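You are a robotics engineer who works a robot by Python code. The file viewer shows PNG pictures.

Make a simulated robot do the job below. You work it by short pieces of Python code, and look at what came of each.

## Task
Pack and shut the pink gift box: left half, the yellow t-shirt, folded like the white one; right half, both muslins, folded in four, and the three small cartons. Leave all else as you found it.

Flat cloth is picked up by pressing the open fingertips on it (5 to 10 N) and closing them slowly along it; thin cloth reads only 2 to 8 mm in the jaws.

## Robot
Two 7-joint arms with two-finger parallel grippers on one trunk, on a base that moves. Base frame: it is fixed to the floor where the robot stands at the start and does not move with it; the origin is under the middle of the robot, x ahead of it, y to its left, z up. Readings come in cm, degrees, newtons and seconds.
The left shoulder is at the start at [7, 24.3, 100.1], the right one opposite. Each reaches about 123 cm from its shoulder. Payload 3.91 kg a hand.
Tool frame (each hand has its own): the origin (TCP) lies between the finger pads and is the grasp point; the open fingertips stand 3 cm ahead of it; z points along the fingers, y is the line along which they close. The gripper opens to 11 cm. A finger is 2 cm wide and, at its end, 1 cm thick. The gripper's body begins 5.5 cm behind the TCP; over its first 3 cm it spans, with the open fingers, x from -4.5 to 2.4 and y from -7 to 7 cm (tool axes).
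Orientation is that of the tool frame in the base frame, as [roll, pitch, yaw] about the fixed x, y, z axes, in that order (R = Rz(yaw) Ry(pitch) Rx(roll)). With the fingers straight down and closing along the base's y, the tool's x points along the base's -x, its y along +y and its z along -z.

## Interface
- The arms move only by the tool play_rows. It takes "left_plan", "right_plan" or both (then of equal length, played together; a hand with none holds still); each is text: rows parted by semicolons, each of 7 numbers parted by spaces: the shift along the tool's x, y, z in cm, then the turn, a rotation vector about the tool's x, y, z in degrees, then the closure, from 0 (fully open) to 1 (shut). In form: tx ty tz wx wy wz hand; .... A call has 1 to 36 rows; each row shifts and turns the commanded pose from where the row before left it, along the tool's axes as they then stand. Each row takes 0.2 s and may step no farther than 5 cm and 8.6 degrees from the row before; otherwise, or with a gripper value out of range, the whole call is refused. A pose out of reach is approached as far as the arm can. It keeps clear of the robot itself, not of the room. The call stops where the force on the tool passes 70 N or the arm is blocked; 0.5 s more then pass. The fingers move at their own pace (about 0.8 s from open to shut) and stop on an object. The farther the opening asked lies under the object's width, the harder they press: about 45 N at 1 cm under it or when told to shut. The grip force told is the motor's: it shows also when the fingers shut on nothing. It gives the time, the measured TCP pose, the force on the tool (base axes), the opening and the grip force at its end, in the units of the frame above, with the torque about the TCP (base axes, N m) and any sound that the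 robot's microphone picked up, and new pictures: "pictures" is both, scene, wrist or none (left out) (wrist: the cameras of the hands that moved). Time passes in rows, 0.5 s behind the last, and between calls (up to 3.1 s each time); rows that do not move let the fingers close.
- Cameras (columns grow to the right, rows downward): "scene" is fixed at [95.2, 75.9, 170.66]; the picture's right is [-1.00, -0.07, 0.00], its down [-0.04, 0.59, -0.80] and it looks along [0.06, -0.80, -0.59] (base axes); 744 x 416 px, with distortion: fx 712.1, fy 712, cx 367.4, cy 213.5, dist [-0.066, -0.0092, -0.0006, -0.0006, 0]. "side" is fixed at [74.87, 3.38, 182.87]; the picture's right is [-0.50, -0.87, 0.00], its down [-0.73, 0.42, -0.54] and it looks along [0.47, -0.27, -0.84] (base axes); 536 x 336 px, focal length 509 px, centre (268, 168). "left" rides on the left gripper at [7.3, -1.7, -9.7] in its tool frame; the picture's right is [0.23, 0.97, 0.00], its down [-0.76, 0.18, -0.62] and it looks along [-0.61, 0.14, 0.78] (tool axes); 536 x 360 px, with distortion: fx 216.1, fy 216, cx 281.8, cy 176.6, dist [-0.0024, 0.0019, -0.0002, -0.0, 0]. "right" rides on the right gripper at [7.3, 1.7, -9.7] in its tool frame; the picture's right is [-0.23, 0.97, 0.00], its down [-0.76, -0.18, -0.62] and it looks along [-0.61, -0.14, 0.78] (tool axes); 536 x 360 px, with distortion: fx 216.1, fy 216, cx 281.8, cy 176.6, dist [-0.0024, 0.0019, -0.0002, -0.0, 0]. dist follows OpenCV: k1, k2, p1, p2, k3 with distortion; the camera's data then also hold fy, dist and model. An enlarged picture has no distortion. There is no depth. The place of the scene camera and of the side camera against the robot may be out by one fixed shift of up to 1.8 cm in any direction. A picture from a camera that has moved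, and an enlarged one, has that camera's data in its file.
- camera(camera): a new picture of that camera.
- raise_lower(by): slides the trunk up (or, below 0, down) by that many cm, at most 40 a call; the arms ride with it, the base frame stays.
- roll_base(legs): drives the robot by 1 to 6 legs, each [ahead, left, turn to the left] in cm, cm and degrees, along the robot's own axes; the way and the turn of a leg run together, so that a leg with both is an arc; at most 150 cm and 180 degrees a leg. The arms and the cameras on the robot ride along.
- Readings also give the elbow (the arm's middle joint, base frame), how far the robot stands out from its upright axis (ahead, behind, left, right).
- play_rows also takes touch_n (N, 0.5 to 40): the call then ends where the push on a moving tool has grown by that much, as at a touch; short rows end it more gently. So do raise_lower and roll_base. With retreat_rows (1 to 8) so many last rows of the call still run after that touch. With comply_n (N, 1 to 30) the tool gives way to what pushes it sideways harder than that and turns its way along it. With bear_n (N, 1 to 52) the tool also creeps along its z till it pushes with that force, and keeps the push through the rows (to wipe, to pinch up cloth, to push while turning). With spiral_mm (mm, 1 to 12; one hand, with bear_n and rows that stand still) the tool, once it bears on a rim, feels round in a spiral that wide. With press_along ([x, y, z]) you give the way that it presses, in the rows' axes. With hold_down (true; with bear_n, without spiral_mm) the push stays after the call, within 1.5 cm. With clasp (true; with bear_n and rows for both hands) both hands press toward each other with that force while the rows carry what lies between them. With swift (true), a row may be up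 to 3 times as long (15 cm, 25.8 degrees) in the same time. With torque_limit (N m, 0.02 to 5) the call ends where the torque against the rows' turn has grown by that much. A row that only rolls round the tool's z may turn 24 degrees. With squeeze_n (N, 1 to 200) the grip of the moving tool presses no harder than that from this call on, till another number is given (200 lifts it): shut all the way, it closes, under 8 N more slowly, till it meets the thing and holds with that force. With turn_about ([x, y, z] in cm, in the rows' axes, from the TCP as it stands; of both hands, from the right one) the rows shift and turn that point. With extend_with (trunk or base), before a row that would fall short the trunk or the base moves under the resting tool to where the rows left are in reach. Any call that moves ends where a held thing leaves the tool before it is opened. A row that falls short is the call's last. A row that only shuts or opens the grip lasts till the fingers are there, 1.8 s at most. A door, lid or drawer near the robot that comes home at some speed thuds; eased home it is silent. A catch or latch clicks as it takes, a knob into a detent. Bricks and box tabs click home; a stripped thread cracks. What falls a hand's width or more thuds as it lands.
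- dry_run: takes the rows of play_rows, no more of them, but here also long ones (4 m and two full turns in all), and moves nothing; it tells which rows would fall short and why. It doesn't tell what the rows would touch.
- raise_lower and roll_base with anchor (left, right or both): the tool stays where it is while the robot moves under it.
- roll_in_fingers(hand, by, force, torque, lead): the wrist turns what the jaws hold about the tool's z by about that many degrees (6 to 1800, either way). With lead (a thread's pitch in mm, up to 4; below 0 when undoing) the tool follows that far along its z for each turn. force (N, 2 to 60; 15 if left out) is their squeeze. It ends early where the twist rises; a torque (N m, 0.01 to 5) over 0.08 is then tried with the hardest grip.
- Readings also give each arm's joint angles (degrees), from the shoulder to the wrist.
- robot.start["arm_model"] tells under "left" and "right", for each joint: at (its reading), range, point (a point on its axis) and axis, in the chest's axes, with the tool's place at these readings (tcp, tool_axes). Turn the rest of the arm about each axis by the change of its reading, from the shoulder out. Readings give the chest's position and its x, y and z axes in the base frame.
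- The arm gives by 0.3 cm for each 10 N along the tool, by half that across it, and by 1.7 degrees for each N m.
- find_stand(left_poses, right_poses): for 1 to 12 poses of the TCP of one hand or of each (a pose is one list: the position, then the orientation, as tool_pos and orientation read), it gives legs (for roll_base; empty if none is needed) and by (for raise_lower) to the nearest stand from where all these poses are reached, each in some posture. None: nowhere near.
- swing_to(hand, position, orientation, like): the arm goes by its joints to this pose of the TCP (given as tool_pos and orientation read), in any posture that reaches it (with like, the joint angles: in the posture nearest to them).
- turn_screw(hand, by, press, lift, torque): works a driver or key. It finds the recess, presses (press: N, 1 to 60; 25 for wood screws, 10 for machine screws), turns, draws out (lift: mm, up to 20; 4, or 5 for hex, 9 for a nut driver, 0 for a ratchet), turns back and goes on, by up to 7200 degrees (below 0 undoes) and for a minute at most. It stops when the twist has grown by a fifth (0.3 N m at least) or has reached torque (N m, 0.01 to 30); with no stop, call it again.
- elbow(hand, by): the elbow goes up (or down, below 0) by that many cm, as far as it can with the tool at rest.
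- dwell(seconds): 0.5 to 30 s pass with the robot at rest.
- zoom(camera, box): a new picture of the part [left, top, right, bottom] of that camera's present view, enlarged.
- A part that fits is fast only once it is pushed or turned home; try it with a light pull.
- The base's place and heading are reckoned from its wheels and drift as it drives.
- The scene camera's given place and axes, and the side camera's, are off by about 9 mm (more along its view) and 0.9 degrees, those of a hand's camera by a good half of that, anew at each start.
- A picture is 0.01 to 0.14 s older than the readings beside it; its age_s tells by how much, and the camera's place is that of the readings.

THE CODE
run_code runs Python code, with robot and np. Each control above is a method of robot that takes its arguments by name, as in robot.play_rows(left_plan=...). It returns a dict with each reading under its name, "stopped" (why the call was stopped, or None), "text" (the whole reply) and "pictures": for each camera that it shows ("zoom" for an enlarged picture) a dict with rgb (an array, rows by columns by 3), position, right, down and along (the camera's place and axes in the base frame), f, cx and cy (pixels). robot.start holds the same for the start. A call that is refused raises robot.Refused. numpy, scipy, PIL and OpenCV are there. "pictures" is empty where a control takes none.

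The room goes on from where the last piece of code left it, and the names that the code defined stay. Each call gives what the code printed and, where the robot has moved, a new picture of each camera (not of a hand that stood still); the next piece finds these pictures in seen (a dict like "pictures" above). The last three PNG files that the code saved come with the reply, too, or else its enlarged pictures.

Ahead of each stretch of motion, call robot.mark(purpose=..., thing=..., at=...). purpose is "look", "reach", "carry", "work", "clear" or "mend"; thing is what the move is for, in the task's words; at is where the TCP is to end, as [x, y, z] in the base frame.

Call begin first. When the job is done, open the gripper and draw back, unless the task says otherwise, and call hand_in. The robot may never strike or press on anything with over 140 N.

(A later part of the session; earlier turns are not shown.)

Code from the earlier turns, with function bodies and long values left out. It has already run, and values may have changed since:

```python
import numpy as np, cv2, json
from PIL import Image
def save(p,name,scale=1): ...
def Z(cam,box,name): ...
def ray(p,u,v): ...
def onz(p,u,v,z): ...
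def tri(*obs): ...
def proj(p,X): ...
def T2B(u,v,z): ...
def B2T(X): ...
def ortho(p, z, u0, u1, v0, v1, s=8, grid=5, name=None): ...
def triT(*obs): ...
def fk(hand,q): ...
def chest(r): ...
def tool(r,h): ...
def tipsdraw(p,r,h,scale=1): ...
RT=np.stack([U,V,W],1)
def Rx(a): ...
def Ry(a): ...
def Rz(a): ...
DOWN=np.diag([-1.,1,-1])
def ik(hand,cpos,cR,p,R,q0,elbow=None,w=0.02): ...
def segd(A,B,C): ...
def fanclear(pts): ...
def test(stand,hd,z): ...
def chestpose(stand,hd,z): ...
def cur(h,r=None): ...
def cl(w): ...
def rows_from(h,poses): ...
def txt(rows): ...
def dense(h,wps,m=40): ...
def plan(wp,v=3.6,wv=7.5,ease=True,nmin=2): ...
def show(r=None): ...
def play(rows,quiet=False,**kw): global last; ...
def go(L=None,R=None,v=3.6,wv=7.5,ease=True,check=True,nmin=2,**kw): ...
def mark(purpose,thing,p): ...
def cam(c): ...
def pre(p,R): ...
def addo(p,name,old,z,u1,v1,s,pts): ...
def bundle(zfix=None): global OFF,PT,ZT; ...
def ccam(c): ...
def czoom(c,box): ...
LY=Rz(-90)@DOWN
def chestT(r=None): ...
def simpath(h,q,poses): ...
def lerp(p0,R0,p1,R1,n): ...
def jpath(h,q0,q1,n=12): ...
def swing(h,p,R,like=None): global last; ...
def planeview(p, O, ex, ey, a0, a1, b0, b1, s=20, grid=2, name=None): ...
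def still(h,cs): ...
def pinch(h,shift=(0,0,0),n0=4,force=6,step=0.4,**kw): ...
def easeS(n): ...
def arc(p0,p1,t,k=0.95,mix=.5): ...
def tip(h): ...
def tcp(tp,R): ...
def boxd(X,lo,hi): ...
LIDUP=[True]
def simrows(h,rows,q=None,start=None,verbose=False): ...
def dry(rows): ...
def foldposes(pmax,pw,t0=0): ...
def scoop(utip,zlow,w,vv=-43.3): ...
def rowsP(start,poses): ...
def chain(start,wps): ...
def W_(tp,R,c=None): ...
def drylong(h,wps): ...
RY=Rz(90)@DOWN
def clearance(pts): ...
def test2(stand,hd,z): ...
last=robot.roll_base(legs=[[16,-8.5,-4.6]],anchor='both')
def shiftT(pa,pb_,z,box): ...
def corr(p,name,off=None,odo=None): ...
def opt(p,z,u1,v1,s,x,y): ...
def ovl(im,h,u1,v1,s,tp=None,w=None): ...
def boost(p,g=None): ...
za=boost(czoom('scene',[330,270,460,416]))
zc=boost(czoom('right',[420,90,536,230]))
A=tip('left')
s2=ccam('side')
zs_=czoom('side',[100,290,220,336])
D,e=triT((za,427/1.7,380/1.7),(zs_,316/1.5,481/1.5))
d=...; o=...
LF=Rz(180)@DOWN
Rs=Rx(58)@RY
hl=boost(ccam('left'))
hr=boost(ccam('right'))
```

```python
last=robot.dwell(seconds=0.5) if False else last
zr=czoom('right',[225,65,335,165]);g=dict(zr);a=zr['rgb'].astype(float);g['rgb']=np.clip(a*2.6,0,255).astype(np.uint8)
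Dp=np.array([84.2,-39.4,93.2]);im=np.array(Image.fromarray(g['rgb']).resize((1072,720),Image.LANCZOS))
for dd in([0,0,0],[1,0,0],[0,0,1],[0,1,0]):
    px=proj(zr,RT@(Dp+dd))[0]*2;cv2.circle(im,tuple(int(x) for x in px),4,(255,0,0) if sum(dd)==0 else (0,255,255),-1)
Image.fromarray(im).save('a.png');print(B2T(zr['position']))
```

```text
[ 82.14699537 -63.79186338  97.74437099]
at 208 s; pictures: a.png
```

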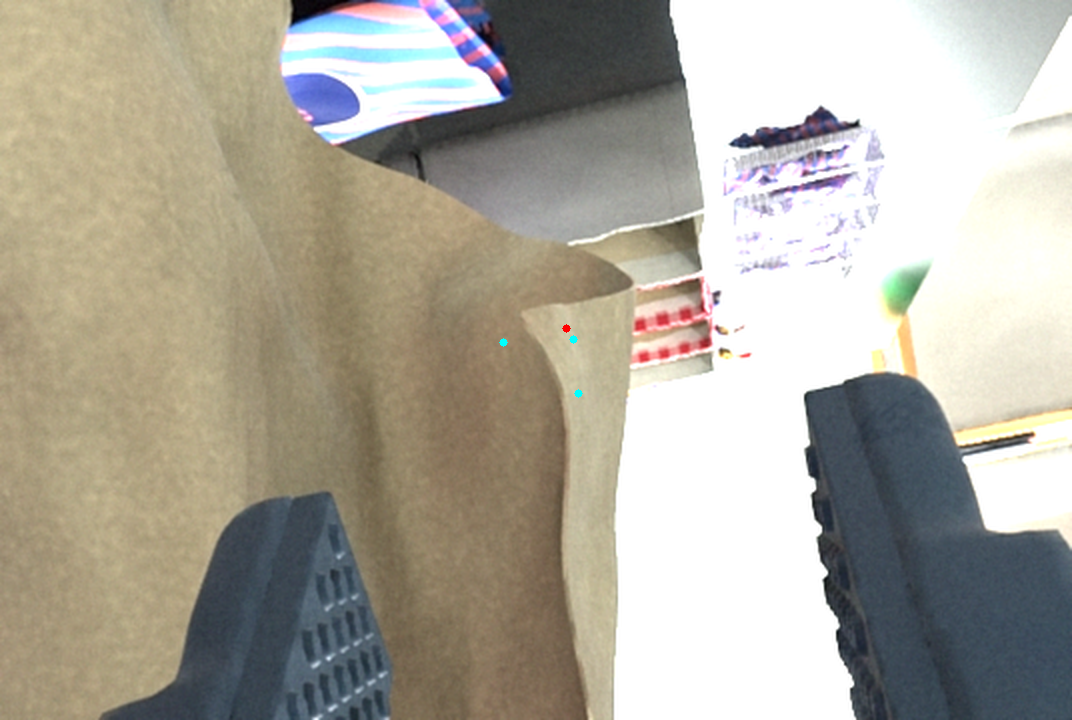

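```python
obsD=(zr,523/2,312/2)
mark('reach','beige muslin',tcp((84.3,-37.6,93.3),Rs))
go(R=[W_((84.4,-42.5,96.0),Rs,cl(4))],v=2)
zr2=czoom('right',[235,60,345,160]);g=np.clip(zr2['rgb'].astype(float)*2.6,0,255).astype(np.uint8)
im=np.array(Image.fromarray(g).resize((1072,720),Image.LANCZOS))
o,d=ray(*obsD);o=B2T(o);d=B2T(d)
for vv in(-41.4,-39.4,-37.4):
    X=o+d*(vv-o[1])/d[1];px=proj(zr2,RT@X)[0]*2;cv2.circle(im,tuple(int(x) for x in px),3,(255,0,0),-1);print(X.round(1),px.round())
Image.fromarray(im).save('a.png');save(boost(ccam('left')),'b.png',2)
```

```text
6 rows: every row is in reach
right clear (6.1, 'fan') err 0.0 end q [  65.   33. -105.  117.  104.  -28.  -55.] elb [  62. -104.  122.]
left uvz [ 92.03 -37.03 114.98] z [-0.  0. -1.] x [ 1.   -0.01 -0.  ] F [ 0.2 -0.1  0. ] w 0.18 gf 32.0 elb [ 97.  12. 127.] q [ 56.  61. -65. 142.  76. -99. -79.]
right uvz [ 84.37 -45.1   97.53] z [-0.    0.85 -0.53] x [ 0.01 -0.53 -0.85] F [-0.4 -0.2 -0.1] w 3.99 gf 0.1 elb [  63. -104.  122.] q [  66.   32. -106.  118.  102.  -27.  -54.]
t: 209.5 | right joints allow a turn about the tool's z of: [270.0, -120.0] | stopped: None
[ 84.6 -41.4  93.2] [456. 290.]
[ 84.8 -39.4  92.8] [455. 298.]
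[ 85.  -37.4  92.4] [453. 304.]
at 210 s; pictures: scene, right, side, a.png, b.png
```

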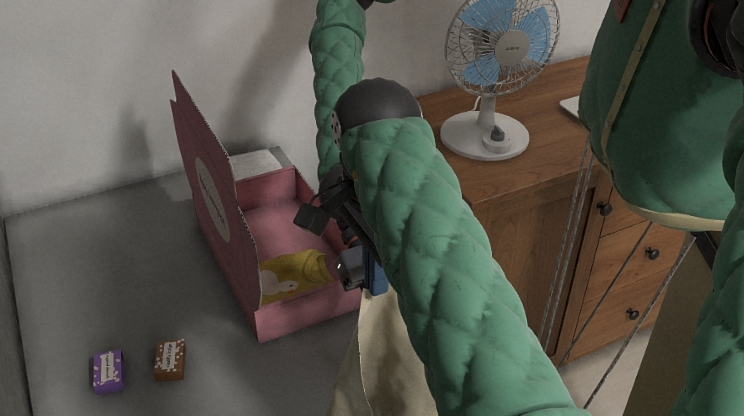

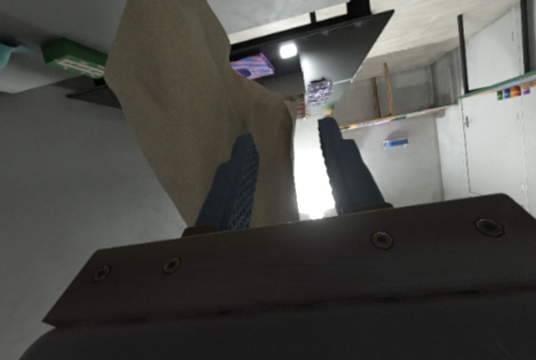

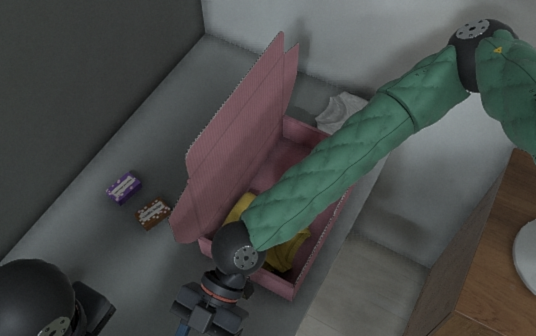

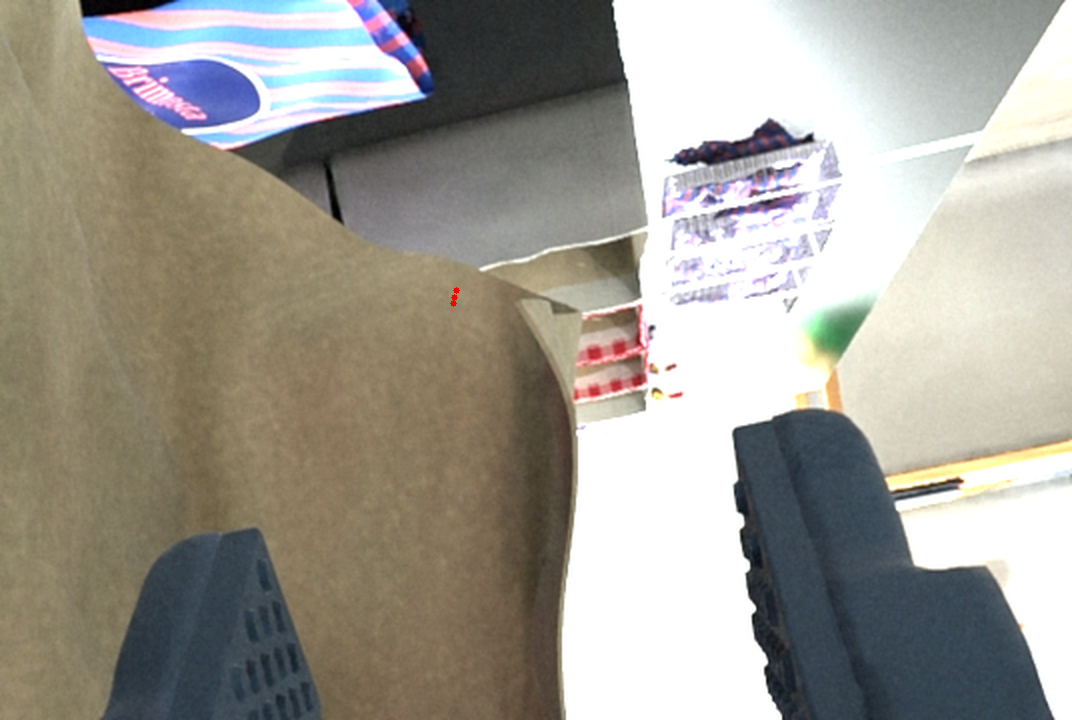

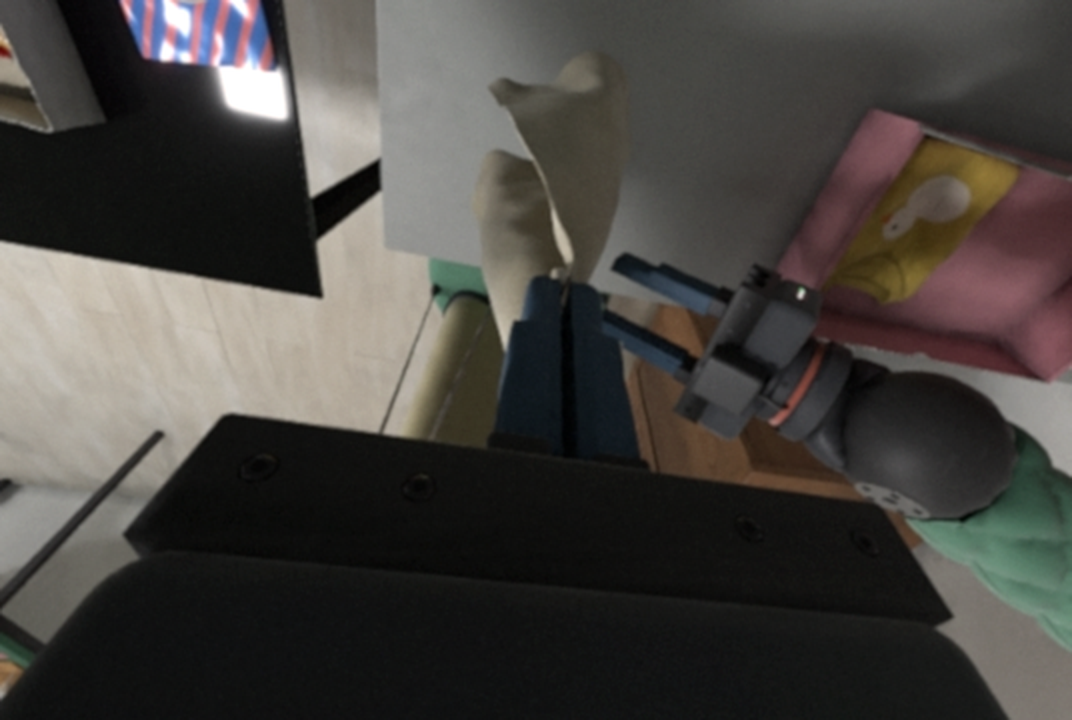

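```python
o,d=ray(zr2,260,150);o=B2T(o);d=B2T(d);print(o+d*(-39.4-o[1])/d[1])
w=W_((84.0,-37.1,93.0),Rs,cl(3.4))
rows=plan({'right':[w]},v=1.8);rows['right']=np.vstack([rows['right'],[0,0,0,0,0,0,1.0]])
if dry(rows):
    play(rows)
    zr2=czoom('right',[215,60,365,190]);save(np.clip(zr2['rgb'].astype(float)*2.6,0,255).astype(np.uint8),'a.png',1.8)
```

```text
[ 84.12970224 -39.4         92.97622856]
7 rows: every row is in reach
right clear (9.0, 'fan') err 0.0 end q [  65.   27. -109.  115.   97.  -23.  -49.] elb [  66. -100.  120.]
left uvz [ 92.04 -37.01 114.98] z [-0.  0. -1.] x [ 1.   -0.01 -0.  ] F [ 0.4 -0.1 -0.1] w 0.18 gf 31.3 elb [ 97.  12. 127.] q [ 57.  61. -65. 142.  76. -99. -79.]
right uvz [ 84.03 -39.63  94.61] z [ 0.    0.85 -0.53] x [ 0.   -0.53 -0.85] F [-0.3  0.2 -0.2] w 0.18 gf 45.1 elb [  67. -100.  120.] q [  66.   26. -109.  116.   95.  -22.  -46.]
t: 212.3 | right joints allow a turn about the tool's z of: [270.0, -120.0] | stopped: None
at 212 s; pictures: scene, right, side, a.png
```

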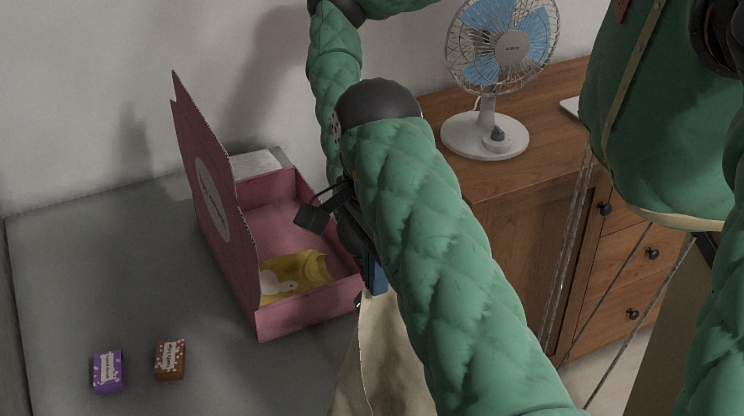

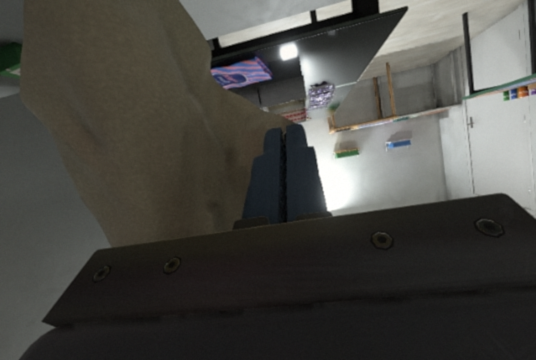

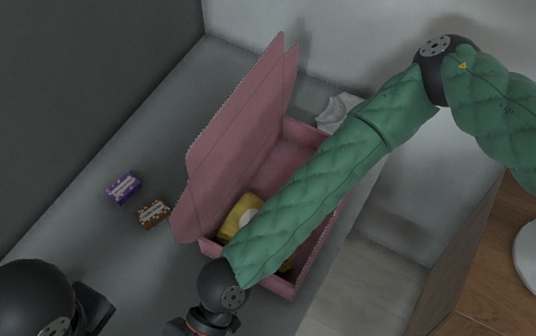

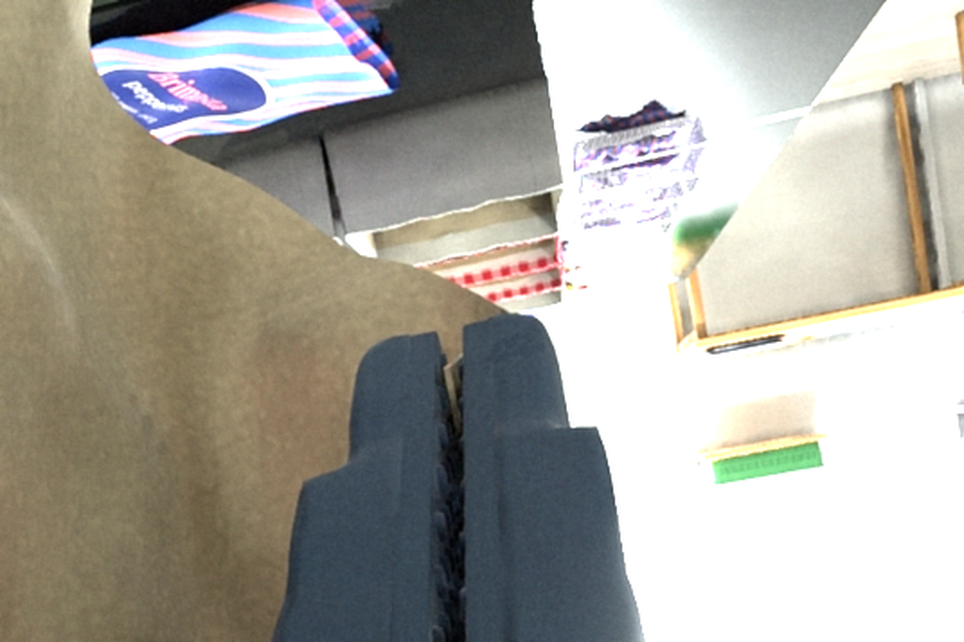

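```python
RLs=Rx(-22)@LY;RRs=Rx(5)@RY
mark('work','beige muslin',tcp((78,-52.5,105),RRs))
go(L=[W_((86,-34,109),Rx(-10)@Rz(-45)@LY),W_((78,-32.3,104),RLs)],R=[W_((82,-47,99),Rx(32)@RY),W_((78,-52.5,104),RRs)],v=2.5,wv=6)
hl=boost(ccam('left'));hr=boost(ccam('right'));save(hl,'a.png',2);save(hr,'b.png',2)
```

```text
18 rows: left hand would fall short: row 5, 6, 7, 8, 9, 10, 11, 12, 13, 14, 15, 16, 18 (row 5: joint 4 at its end (1 is at the shoulder); short by 0.7 cm and 3.0 degrees; the last pose is in reach with the trunk moved by -50.0 cm; with extend_with the robot looks for a place from which the rows are in reach)
left clear (8.8, 'crates') err 8.85 end q [ -13.   22.    1.  144.   51. -115.  -33.] elb [57.  3. 92.]
right clear (11.2, 'fan') err 0.0 end q [  95.   24. -117.  135.   75.  -64.   -2.] elb [  73. -100.  145.]
Traceback (most recent call last):
  File "code83", line 4, in <module>
    go(L=[W_((86,-34,109),Rx(-10)@Rz(-45)@LY),W_((78,-32.3,104),RLs)],R=[W_((82,-47,99),Rx(32)@RY),W_((78,-52.5,104),RRs)],v=2.5,wv=6)
    ~~^^^^^^^^^^^^^^^^^^^^^^^^^^^^^^^^^^^^^^^^^^^^^^^^^^^^^^^^^^^^^^^^^^^^^^^^^^^^^^^^^^^^^^^^^^^^^^^^^^^^^^^^^^^^^^^^^^^^^^^^^^^^^^^^
  File "code13", line 60, in go
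    if check and not dry(rows): raise RuntimeError('not in reach')
                                ^^^^^^^^^^^^^^^^^^^^^^^^^^^^^^^^^^
RuntimeError: not in reach
at 212 s; pictures: scene, side
```

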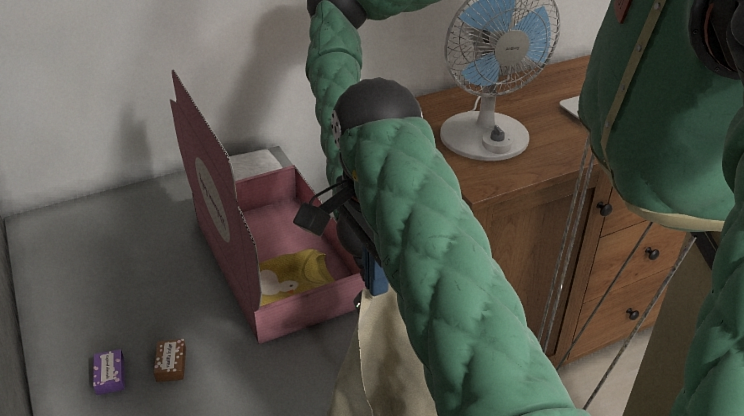

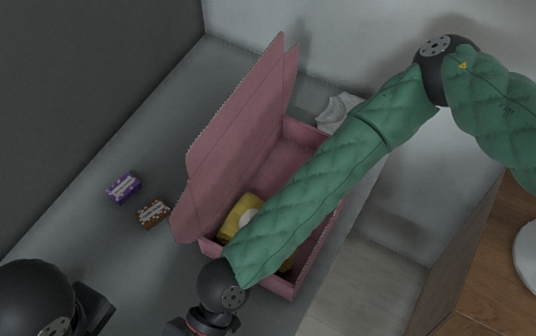

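```python
mark('work','beige muslin',tcp((99,-48,103),RRs))
go(L=[W_((96,-33,108),Rx(-10)@Rz(-45)@LY),W_((99,-27.8,103),RLs)],R=[W_((91,-44,98),Rx(32)@RY),W_((99,-48,103),RRs)],v=2.5,wv=6)
hl=boost(ccam('left'));hr=boost(ccam('right'));save(hl,'a.png',2);save(hr,'b.png',2)
```

```text
18 rows: every row is in reach
left clear (18.8, 'bottles') err 0.0 end q [ 38.  83. -61. 134.  75. -57. -15.] elb [ 85.  27. 135.]
right clear (6.5, 'lid') err 0.0 end q [  96.   11. -116.  107.   90.  -60.  -21.] elb [ 80. -91. 146.]
left uvz [ 99.   -26.7  105.77] z [ 0.   -0.38 -0.93] x [-0.    0.93 -0.38] F [-0.1 -0.1  0.3] w 0.18 gf 32.1 elb [ 84.  27. 136.] q [ 37.  84. -60. 135.  75. -56. -15.]
right uvz [ 99.03 -48.19 106.02] z [-0.    0.09 -1.  ] x [-0.   -1.   -0.09] F [-0.5  0.2 -0.1] w 0.18 gf 45.4 elb [ 80. -91. 147.] q [  98.   11. -116.  108.   91.  -59.  -20.]
t: 216.8 | left joints allow a turn about the tool's z of: [150.0, -180.0] | right joints allow a turn about the tool's z of: [190.0, -150.0] | stopped: None
at 217 s; pictures: scene, right, left, side, a.png, b.png
```

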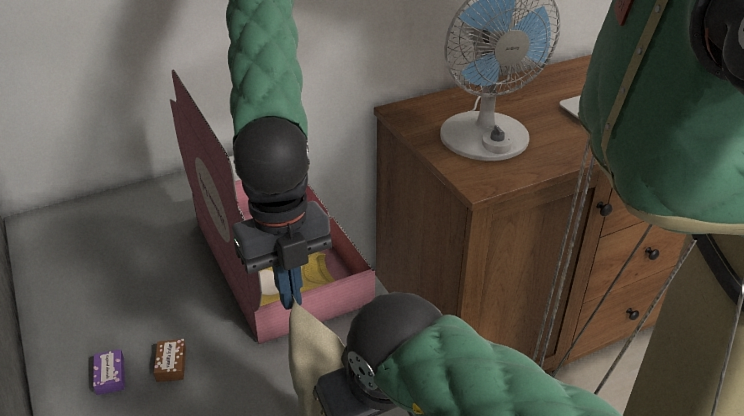

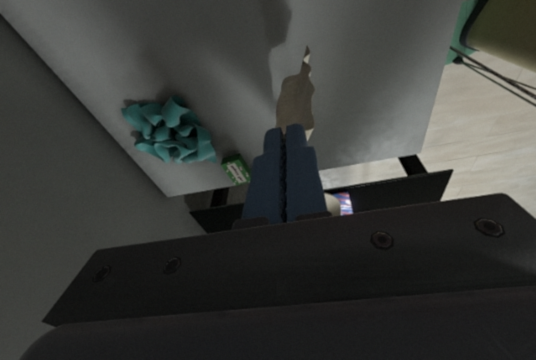

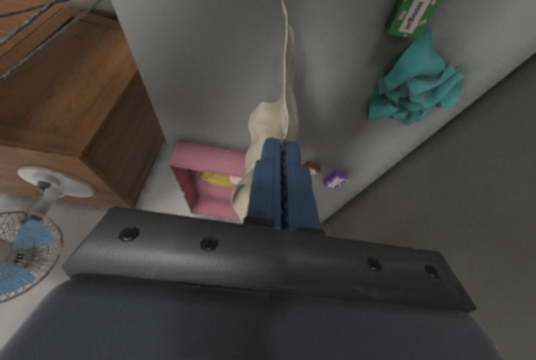

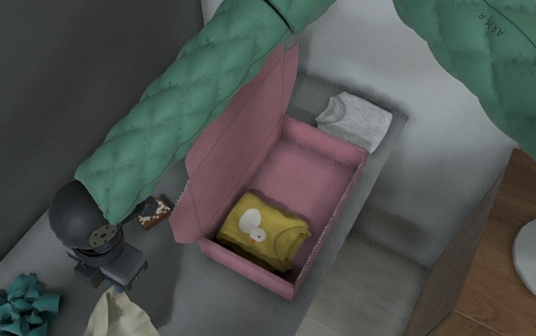

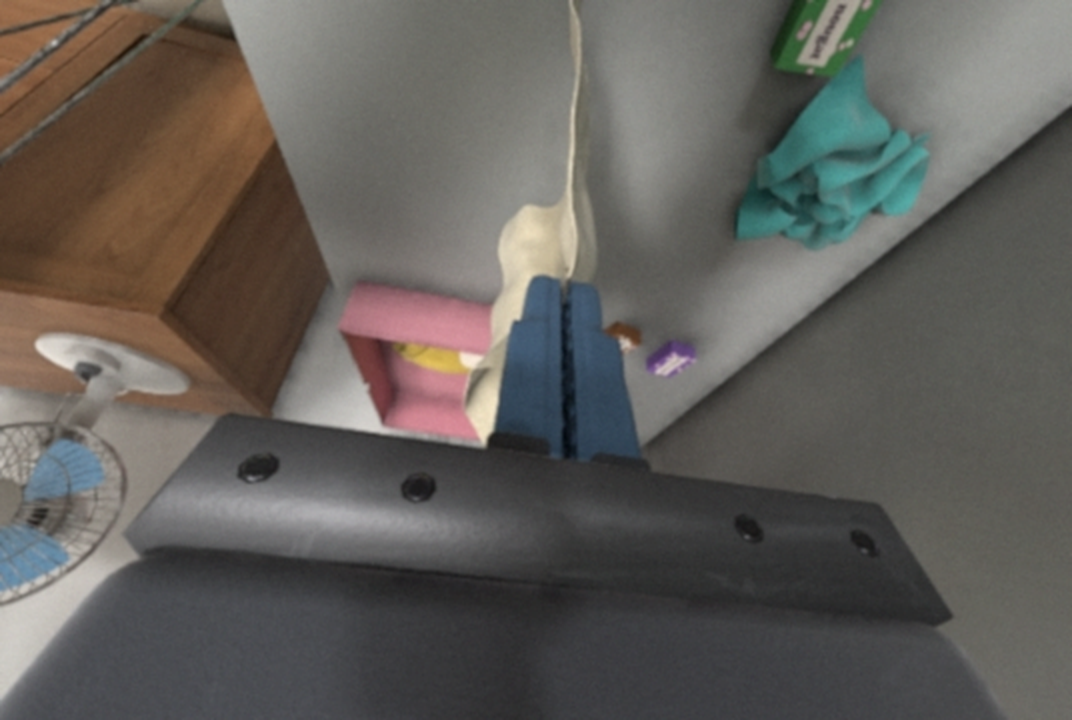

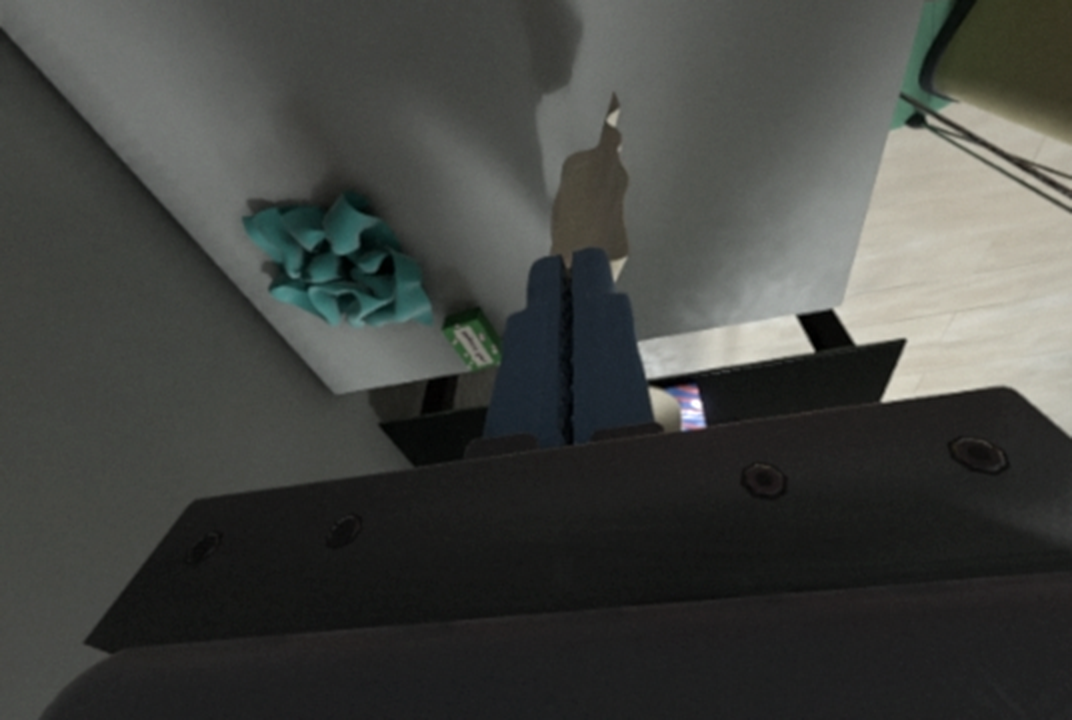

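```python
s2=czoom('side',[70,270,180,336]);save(boost(s2),'a.png',1.8)
zr=czoom('right',[250,30,370,150]);save(boost(zr),'b.png',1.8)
za=czoom('scene',[270,290,390,416]);save(boost(za),'c.png',1.5)
```

```text
at 218 s; pictures: a.png, b.png, c.png
```

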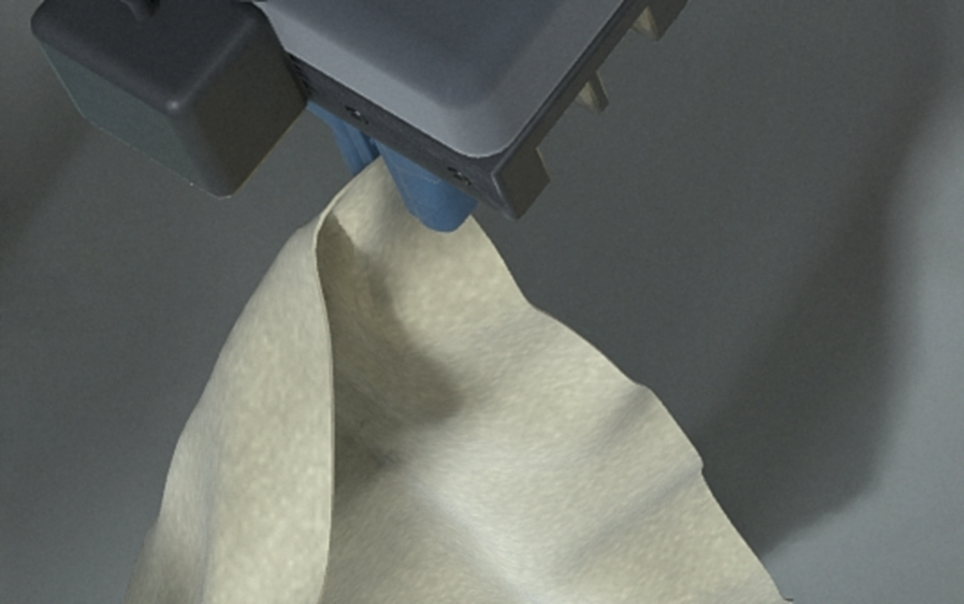

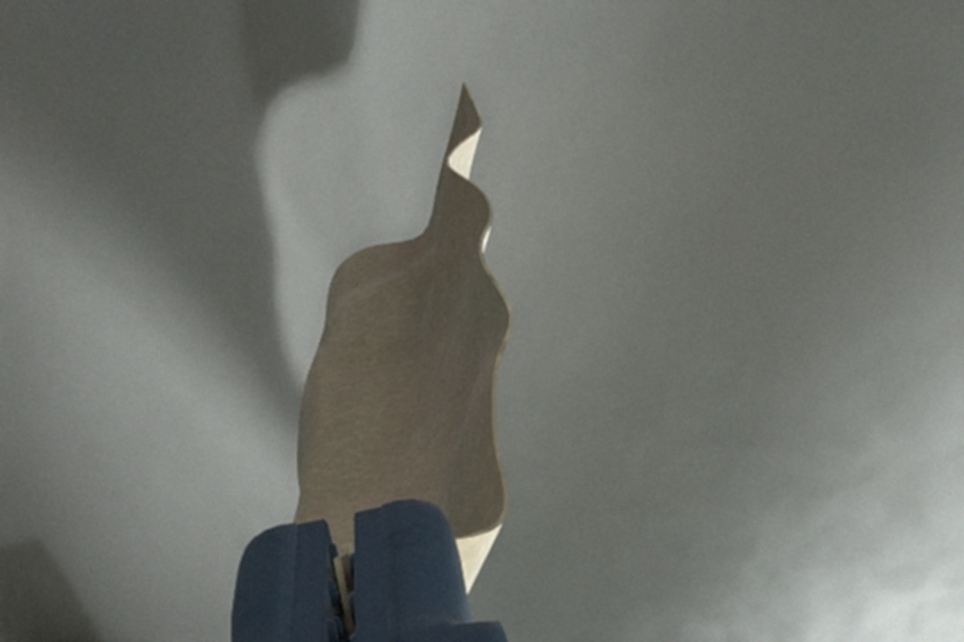

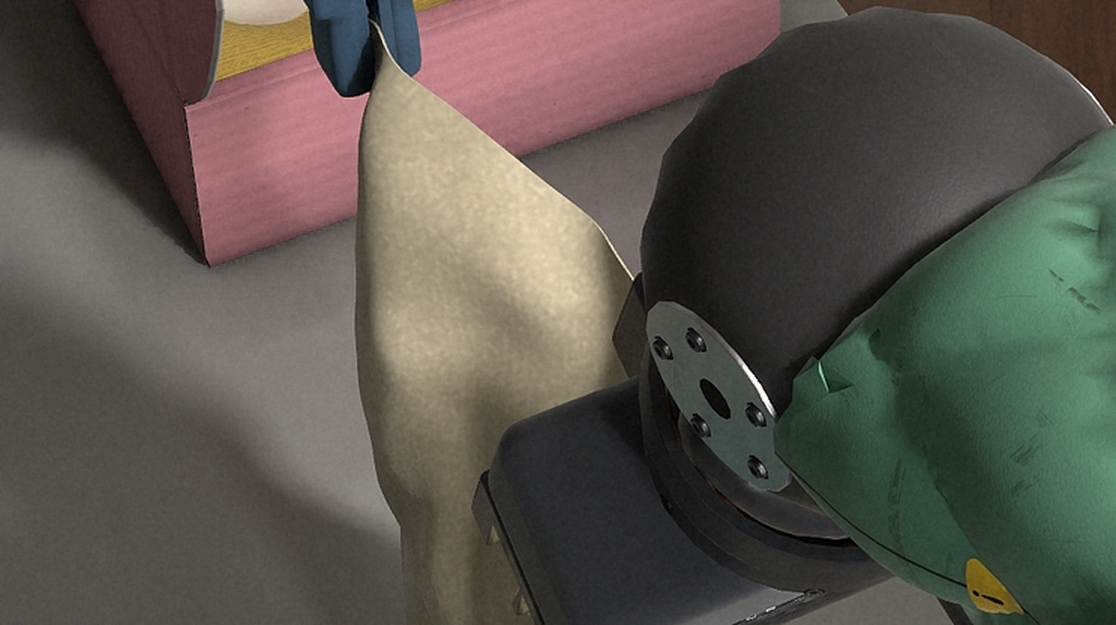

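```python
ap,e=triT((za,597/1.5,222/1.5),(hl,466/2,405/2));tL=tip('left');tR=tip('right')
print(ap,e,tL.round(1),tR.round(1),np.linalg.norm(ap-tL-[0,0,1]),np.linalg.norm(ap-tR-[0,0,1.5]))
print('C',triT((zr,464/1.8,84/1.8),(s2,792/1.8,602/1.8)),[B2T(onz(zr,464/1.8,84/1.8,z)).round(1).tolist() for z in(77,80,83)])
```

```text
[ 95.8 -40.8 102. ] [0.03, 0.03] [ 99.  -27.8 103. ] [ 99.  -47.9 103. ] 13.508203893147856 8.22255298164594
C (array([ 95.5, -47.2,  79.7]), [0.14, 0.14]) [[95.5, -46.5, 77.0], [95.7, -47.2, 80.0], [95.8, -47.9, 83.0]]
at 218 s; pictures: none, as the robot has not moved
```

```python
vl,vr=-27.2,-48.8
def both(u,z,lean,c=None,dv=0): return W_((u,vl+dv,z),Ry(lean)@RLs,c),W_((u,vr-dv,z),Ry(lean)@RRs,c)
P=[both(100,101,0),both(97,97,-4),both(88,89.5,-12),both(77.5,82,-15)]
mark('work','beige muslin',P[-1][1][0])
go(L=[p[0] for p in P],R=[p[1] for p in P],v=1.7,wv=5)
hl=boost(ccam('left'));hr=boost(ccam('right'))
Image.fromarray(np.hstack([ortho(hl,76.2,70,108,-58,-18,19),ortho(hr,76.2,70,108,-58,-18,19)])).save('a.png')
```

```text
22 rows: every row is in reach
left clear (18.1, 'bottles') err 0.0 end q [  7.  72. -74. 139.   1. -53.  19.] elb [ 80.  26. 122.]
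right clear (7.8, 'lid') err 0.0 end q [  76.   16. -131.  125.   32.  -62.   16.] elb [ 75. -94. 127.]
left uvz [ 76.76 -26.02  84.6 ] z [ 0.24 -0.37 -0.9 ] x [ 0.09  0.93 -0.36] F [-0.  -0.2  0.4] w 0.18 gf 31.8 elb [ 79.  26. 123.] q [  7.  73. -75. 139.  -0. -52.  20.]
right uvz [ 76.72 -49.11  84.84] z [ 0.26  0.09 -0.96] x [ 0.02 -1.   -0.08] F [-0.1  0.2 -0.1] w 0.18 gf 45.1 elb [ 74. -95. 126.] q [  75.   17. -130.  125.   32.  -64.   14.]
t: 223.5 | left joints allow a turn about the tool's z of: [220.0, -250.0] | right joints allow a turn about the tool's z of: [250.0, -210.0] | stopped: None
at 224 s; pictures: scene, right, left, side, a.png
```

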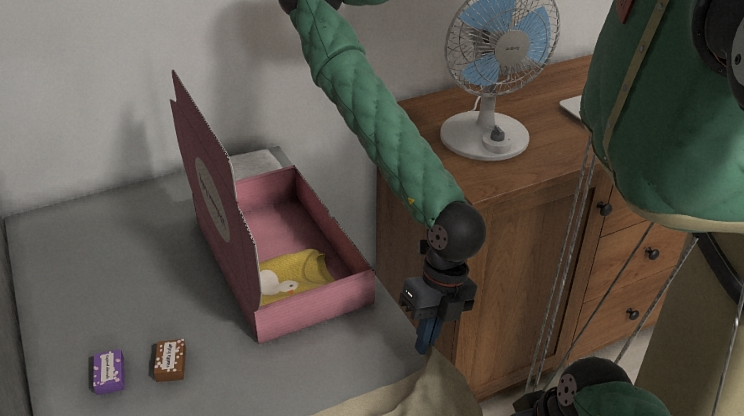

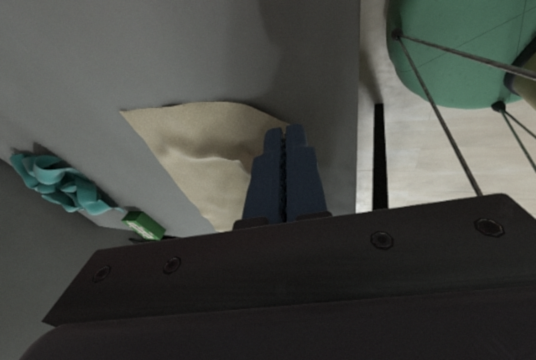

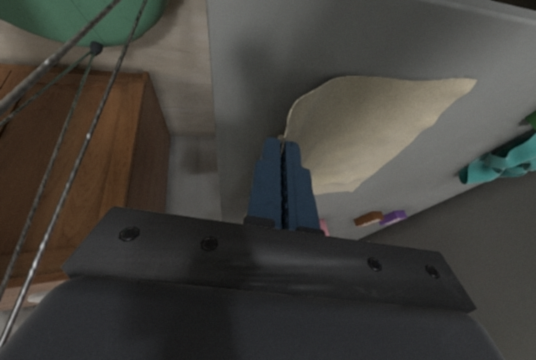

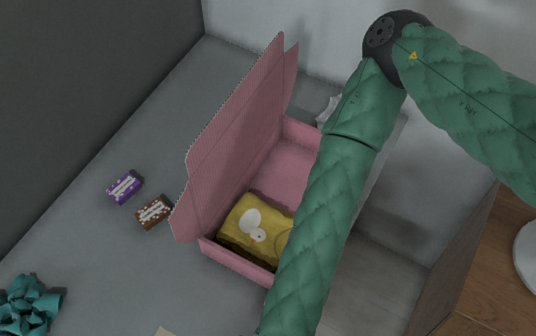

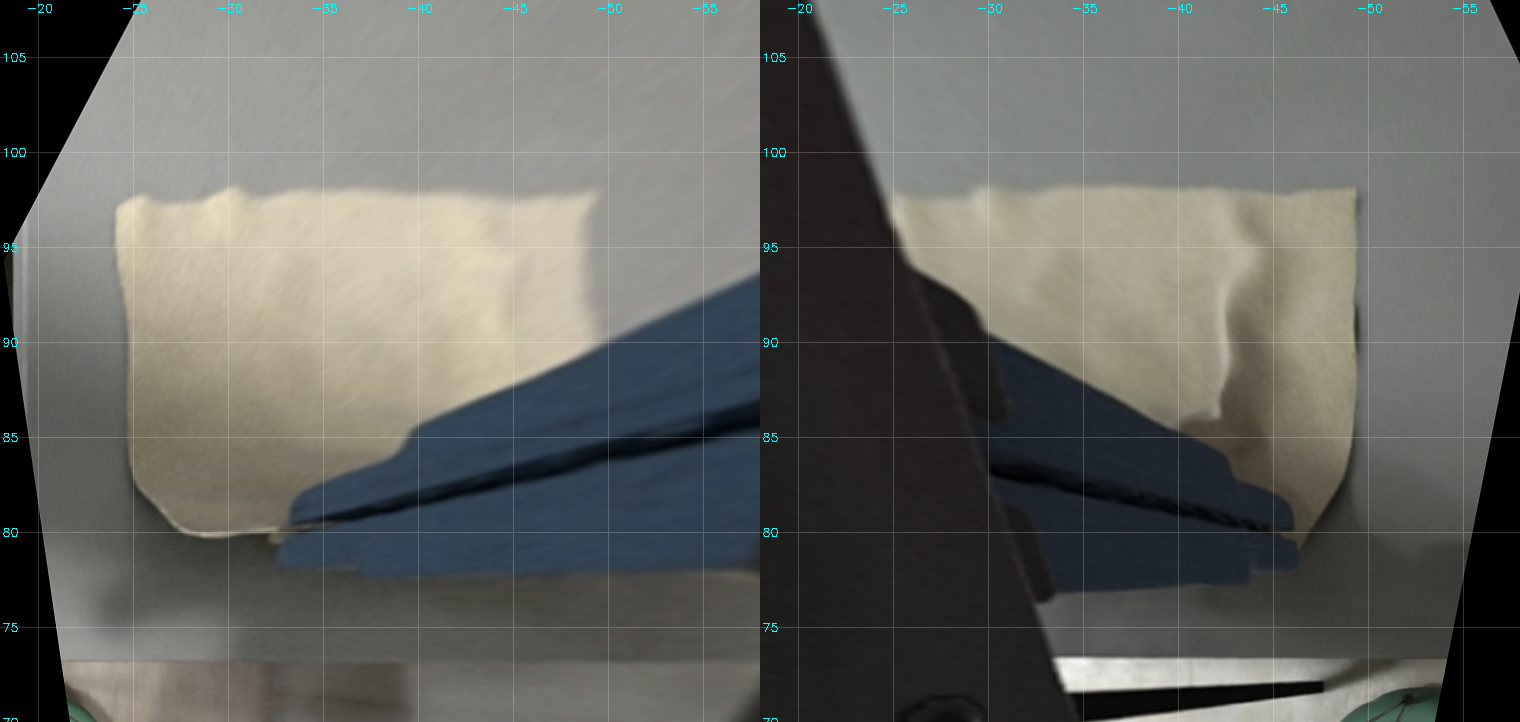

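```python
def clearance(pts):
    best=(1e9,'')
    for i,j,r0,r1 in((1,3,7,6.5),(3,5,6,4.8)):
        for t in np.linspace(0,1,24):
            X=pts[i]*(1-t)+pts[j]*t;r=r0*(1-t)+r1*t
            d={'fan':np.hypot(max(np.hypot(X[0]-30.5,X[2]-107.5)-15.8,0),max(X[1]+92,0)),'dresser':boxd(X,(-99,-200,0),(49,-78.5,86)),
               'black':boxd(X,(63,-12,0),(140,100,76)),'crates':boxd(X,(80,6,0),(140,100,85)),'bottles':boxd(X,(106,-2,0),(140,100,103)),'table':boxd(X,(73,-127,0),(140,-19,76)),'wall':min(137-X[0],X[1]+126.5),'box':boxd(X,(76.5,-105.3,0),(99.6,-66.8,83.5))}
            if LIDUP[0]: d['lid']=min(boxd(X,(98.8,-104,83),(99.6,-68.5,112.6)),boxd(X,(98.8,-111.5,83),(99.6,-61.3,103.5)))
            k=min(d,key=d.get)
            if d[k]-r<best[0]: best=(round(float(d[k]-r),1),k)
    return best
def foldaway(uL,vL,uR,vR,ufold,leanL,leanR,rollR):
    a=tip('left');b=tip('right');L=[];R=[]
    for t,z,f in[(0.22,85.3,.25),(0.5,86.2,.55),(0.78,82.3,.85),(1,77.3,1)]:
        L.append(W_((a[0]+(uL-a[0])*t,a[1]+(vL-a[1])*t,z),Ry(-15+(leanL+15)*f)@RLs))
        R.append(W_((b[0]+(uR-b[0])*t,b[1]+(vR-b[1])*t,z),Ry(-15+(leanR+15)*f)@Rx(5+(rollR-5)*f)@RY))
    return L,R
for lr,rr in[(0,5),(0,-10),(15,-15),(25,-20)]:
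    L,R=foldaway(95.2,-27.1,95.9,-48.6,85,25,lr,rr)
    R2=R+[(R[-1][0]+[3.5,0,0],R[-1][1])];print(lr,rr);simrows('right',plan({'right':R2})['right'])
```

```text
0 5
right clear (-0.1, 'lid') err 0.0 end q [  76.    7. -123.   90.   76.  -52.  -24.] elb [ 80. -87. 128.]
0 -10
right clear (2.9, 'lid') err 0.0 end q [  77.    1. -124.   88.   72.  -65.  -17.] elb [ 83. -82. 128.]
15 -15
right clear (2.1, 'lid') err 0.0 end q [  75.   -3. -123.   79.   86.  -76.  -31.] elb [ 84. -78. 126.]
25 -20
right clear (2.3, 'lid') err 0.0 end q [  73.   -7. -123.   70.   93.  -86.  -38.] elb [ 84. -74. 125.]
at 224 s; pictures: none, as the robot has not moved
```

```python
L,R=foldaway(95.2,-27.1,95.8,-48.5,85,25,15,-20)
mark('work','beige muslin',R[-1][0])
go(L=L,R=R,v=1.5,wv=4)
hl=boost(ccam('left'));hr=boost(ccam('right'))
Image.fromarray(np.hstack([ortho(hl,76.4,75,108,-58,-18,19),ortho(hr,76.4,75,108,-58,-18,19)])).save('a.png')
```

```text
19 rows: every row is in reach
left clear (3.6, 'bottles') err 0.0 end q [ 28.  67. -71. 108.  92. -54. -35.] elb [ 87.  21. 121.]
right clear (3.9, 'lid') err 0.0 end q [  76.   -4. -126.   83.   84.  -79.  -25.] elb [ 84. -78. 127.]
left uvz [ 96.43 -25.95  79.99] z [-0.39 -0.37 -0.84] x [-0.15  0.93 -0.34] F [ 0.1 -0.2  2.7] w 0.18 gf 31.5 elb [ 87.  21. 122.] q [ 29.  68. -72. 110.  92. -52. -34.]
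right uvz [ 96.5  -47.54  80.03] z [-0.24 -0.34 -0.91] x [ 0.09 -0.94  0.33] F [-0.2 -0.3  0.2] w 0.18 gf 45.2 elb [ 84. -78. 128.] q [  76.   -4. -126.   84.   84.  -78.  -23.]
t: 227.7 | left joints allow a turn about the tool's z of: [130.0, -200.0] | right joints allow a turn about the tool's z of: [200.0, -140.0] | stopped: None
at 228 s; pictures: scene, right, left, side, a.png
```

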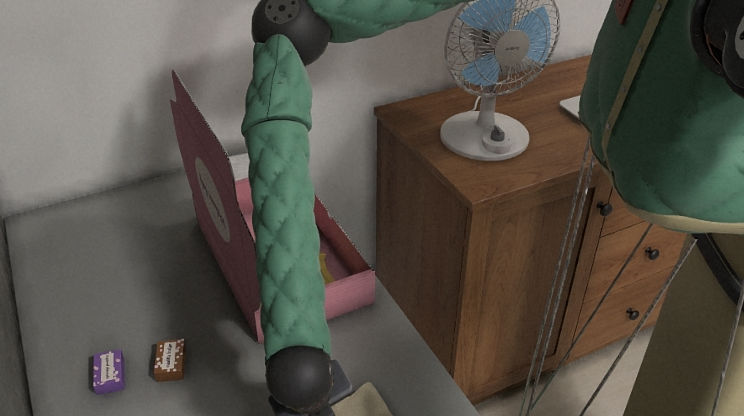

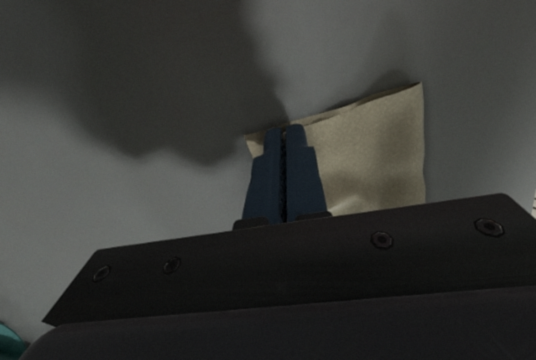

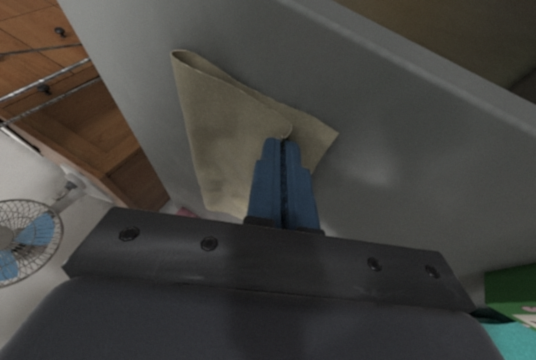

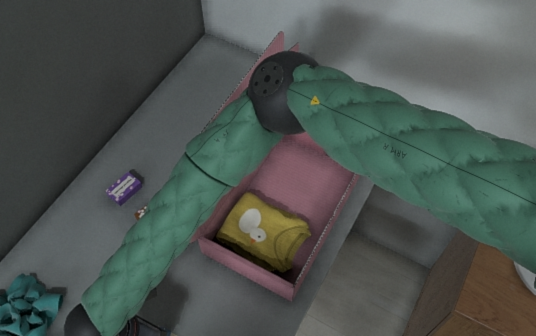

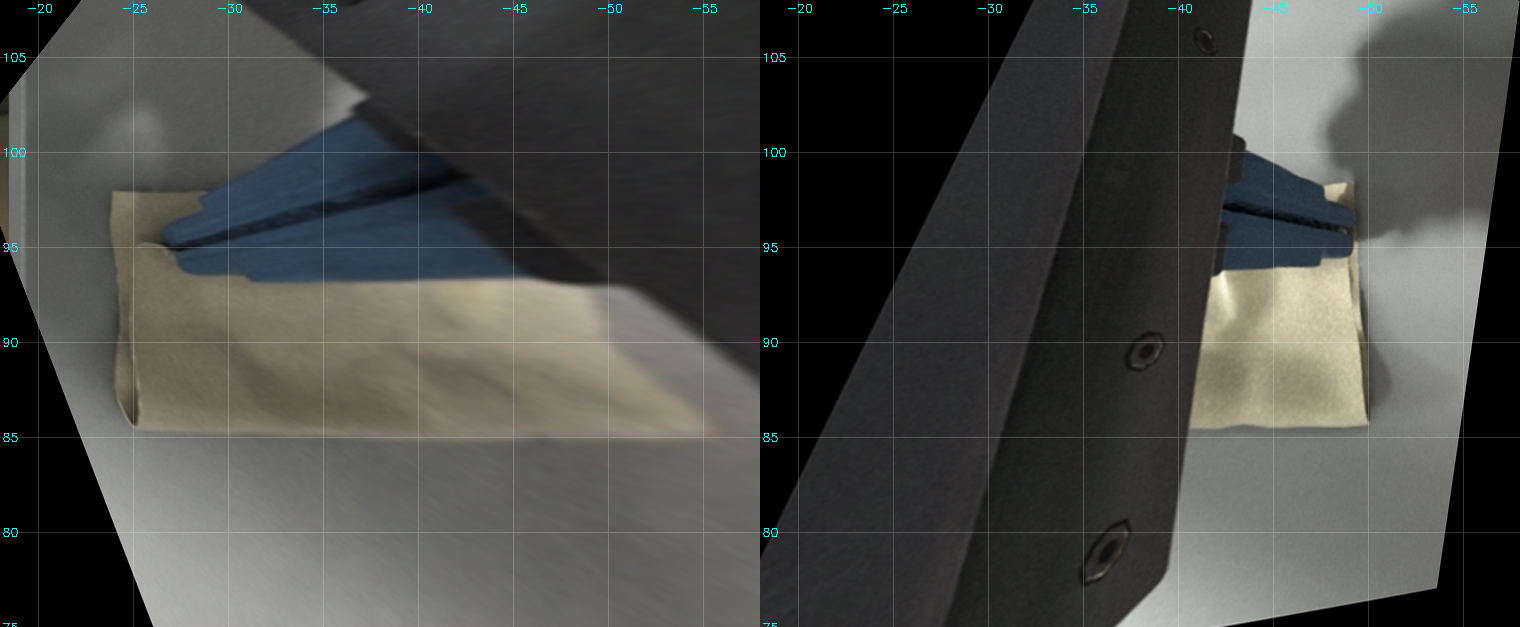

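```python
a=tip('left');b=tip('right');PL=[];PR=[]
for du,z,f,w in[(0,77.6,.8,2.2),(-.2,77.7,.55,2.6),(-.3,77.5,.3,2.6),(0,77.2,.05,2.6),(1,77.1,0,2.6),(2.4,77.05,0,2.6),(3.8,77.05,0,2.6),(5,77.3,0,2.6),(5.4,78.8,0,2.6)]:
    PL.append(W_((a[0]+du,a[1]+max(du,0)*.45,z),Ry(25*f)@RLs,cl(w)));PR.append(W_((b[0]+du*.85,b[1],z),Ry(15*f)@Rx(-20)@RY,cl(w)))
rows={'left':rows_from('left',PL),'right':rows_from('right',PR)}
RLm=Ry(16)@LF;RRm=Ry(-16)@DOWN
if dry(rows):
    mark('clear','beige muslin',PR[-1][0]);play(rows,quiet=True)
    mark('reach','beige muslin',tcp((86.8,-36.9,76.3),RRm))
    go(L=[W_((101,-27,84),Rx(-12)@Rz(-25)@LY,cl(3.2)),W_((98,-36.9,81),RLm,cl(3.2))],R=[W_((93,-47,84),Rx(-8)@Rz(-30)@RY,cl(3.2)),W_((85.5,-36.9,81),RRm,cl(3.2))],v=3,wv=7.5)
    hl=boost(ccam('left'));hr=boost(ccam('right'))
    Image.fromarray(np.hstack([ortho(hl,76.5,78,105,-55,-18,21),ortho(hr,76.5,78,105,-55,-18,21)])).save('a.png')
```

```text
9 rows: every row is in reach
left clear (4.5, 'bottles') err 0.0 end q [ 27.  73. -71. 115.  63. -41. -22.] elb [ 86.  24. 125.]
right clear (4.4, 'lid') err 0.0 end q [  79.   -4. -127.   87.   73.  -73.  -14.] elb [ 85. -78. 130.]
16 rows: every row is in reach
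left clear (5.5, 'bottles') err 0.0 end q [  46.   55.  -81.  110.   72.  -76. -101.] elb [ 96.  10. 118.]
right clear (4.8, 'lid') err 0.0 end q [  57.    9. -109.  111.   34.  -80.   88.] elb [ 73. -86. 112.]
left uvz [ 98.8  -36.93  83.86] z [-0.27 -0.   -0.96] x [ 0.96 -0.01 -0.27] F [ 0.3 -0.1  0.1] w 3.18 gf 0.0 elb [ 95.  10. 119.] q [  46.   56.  -81.  111.   72.  -76. -101.]
right uvz [ 84.7  -36.88  83.82] z [ 0.27  0.   -0.96] x [-0.96 -0.   -0.27] F [-0.3 -0.2 -0.2] w 3.18 gf 0.1 elb [ 74. -86. 113.] q [  59.    8. -111.  112.   35.  -80.   91.]
t: 233.6 | left joints allow a turn about the tool's z of: [70.0, -280.0] | right joints allow a turn about the tool's z of: [150.0, -160.0] | stopped: None
at 234 s; pictures: scene, right, left, side, a.png
```

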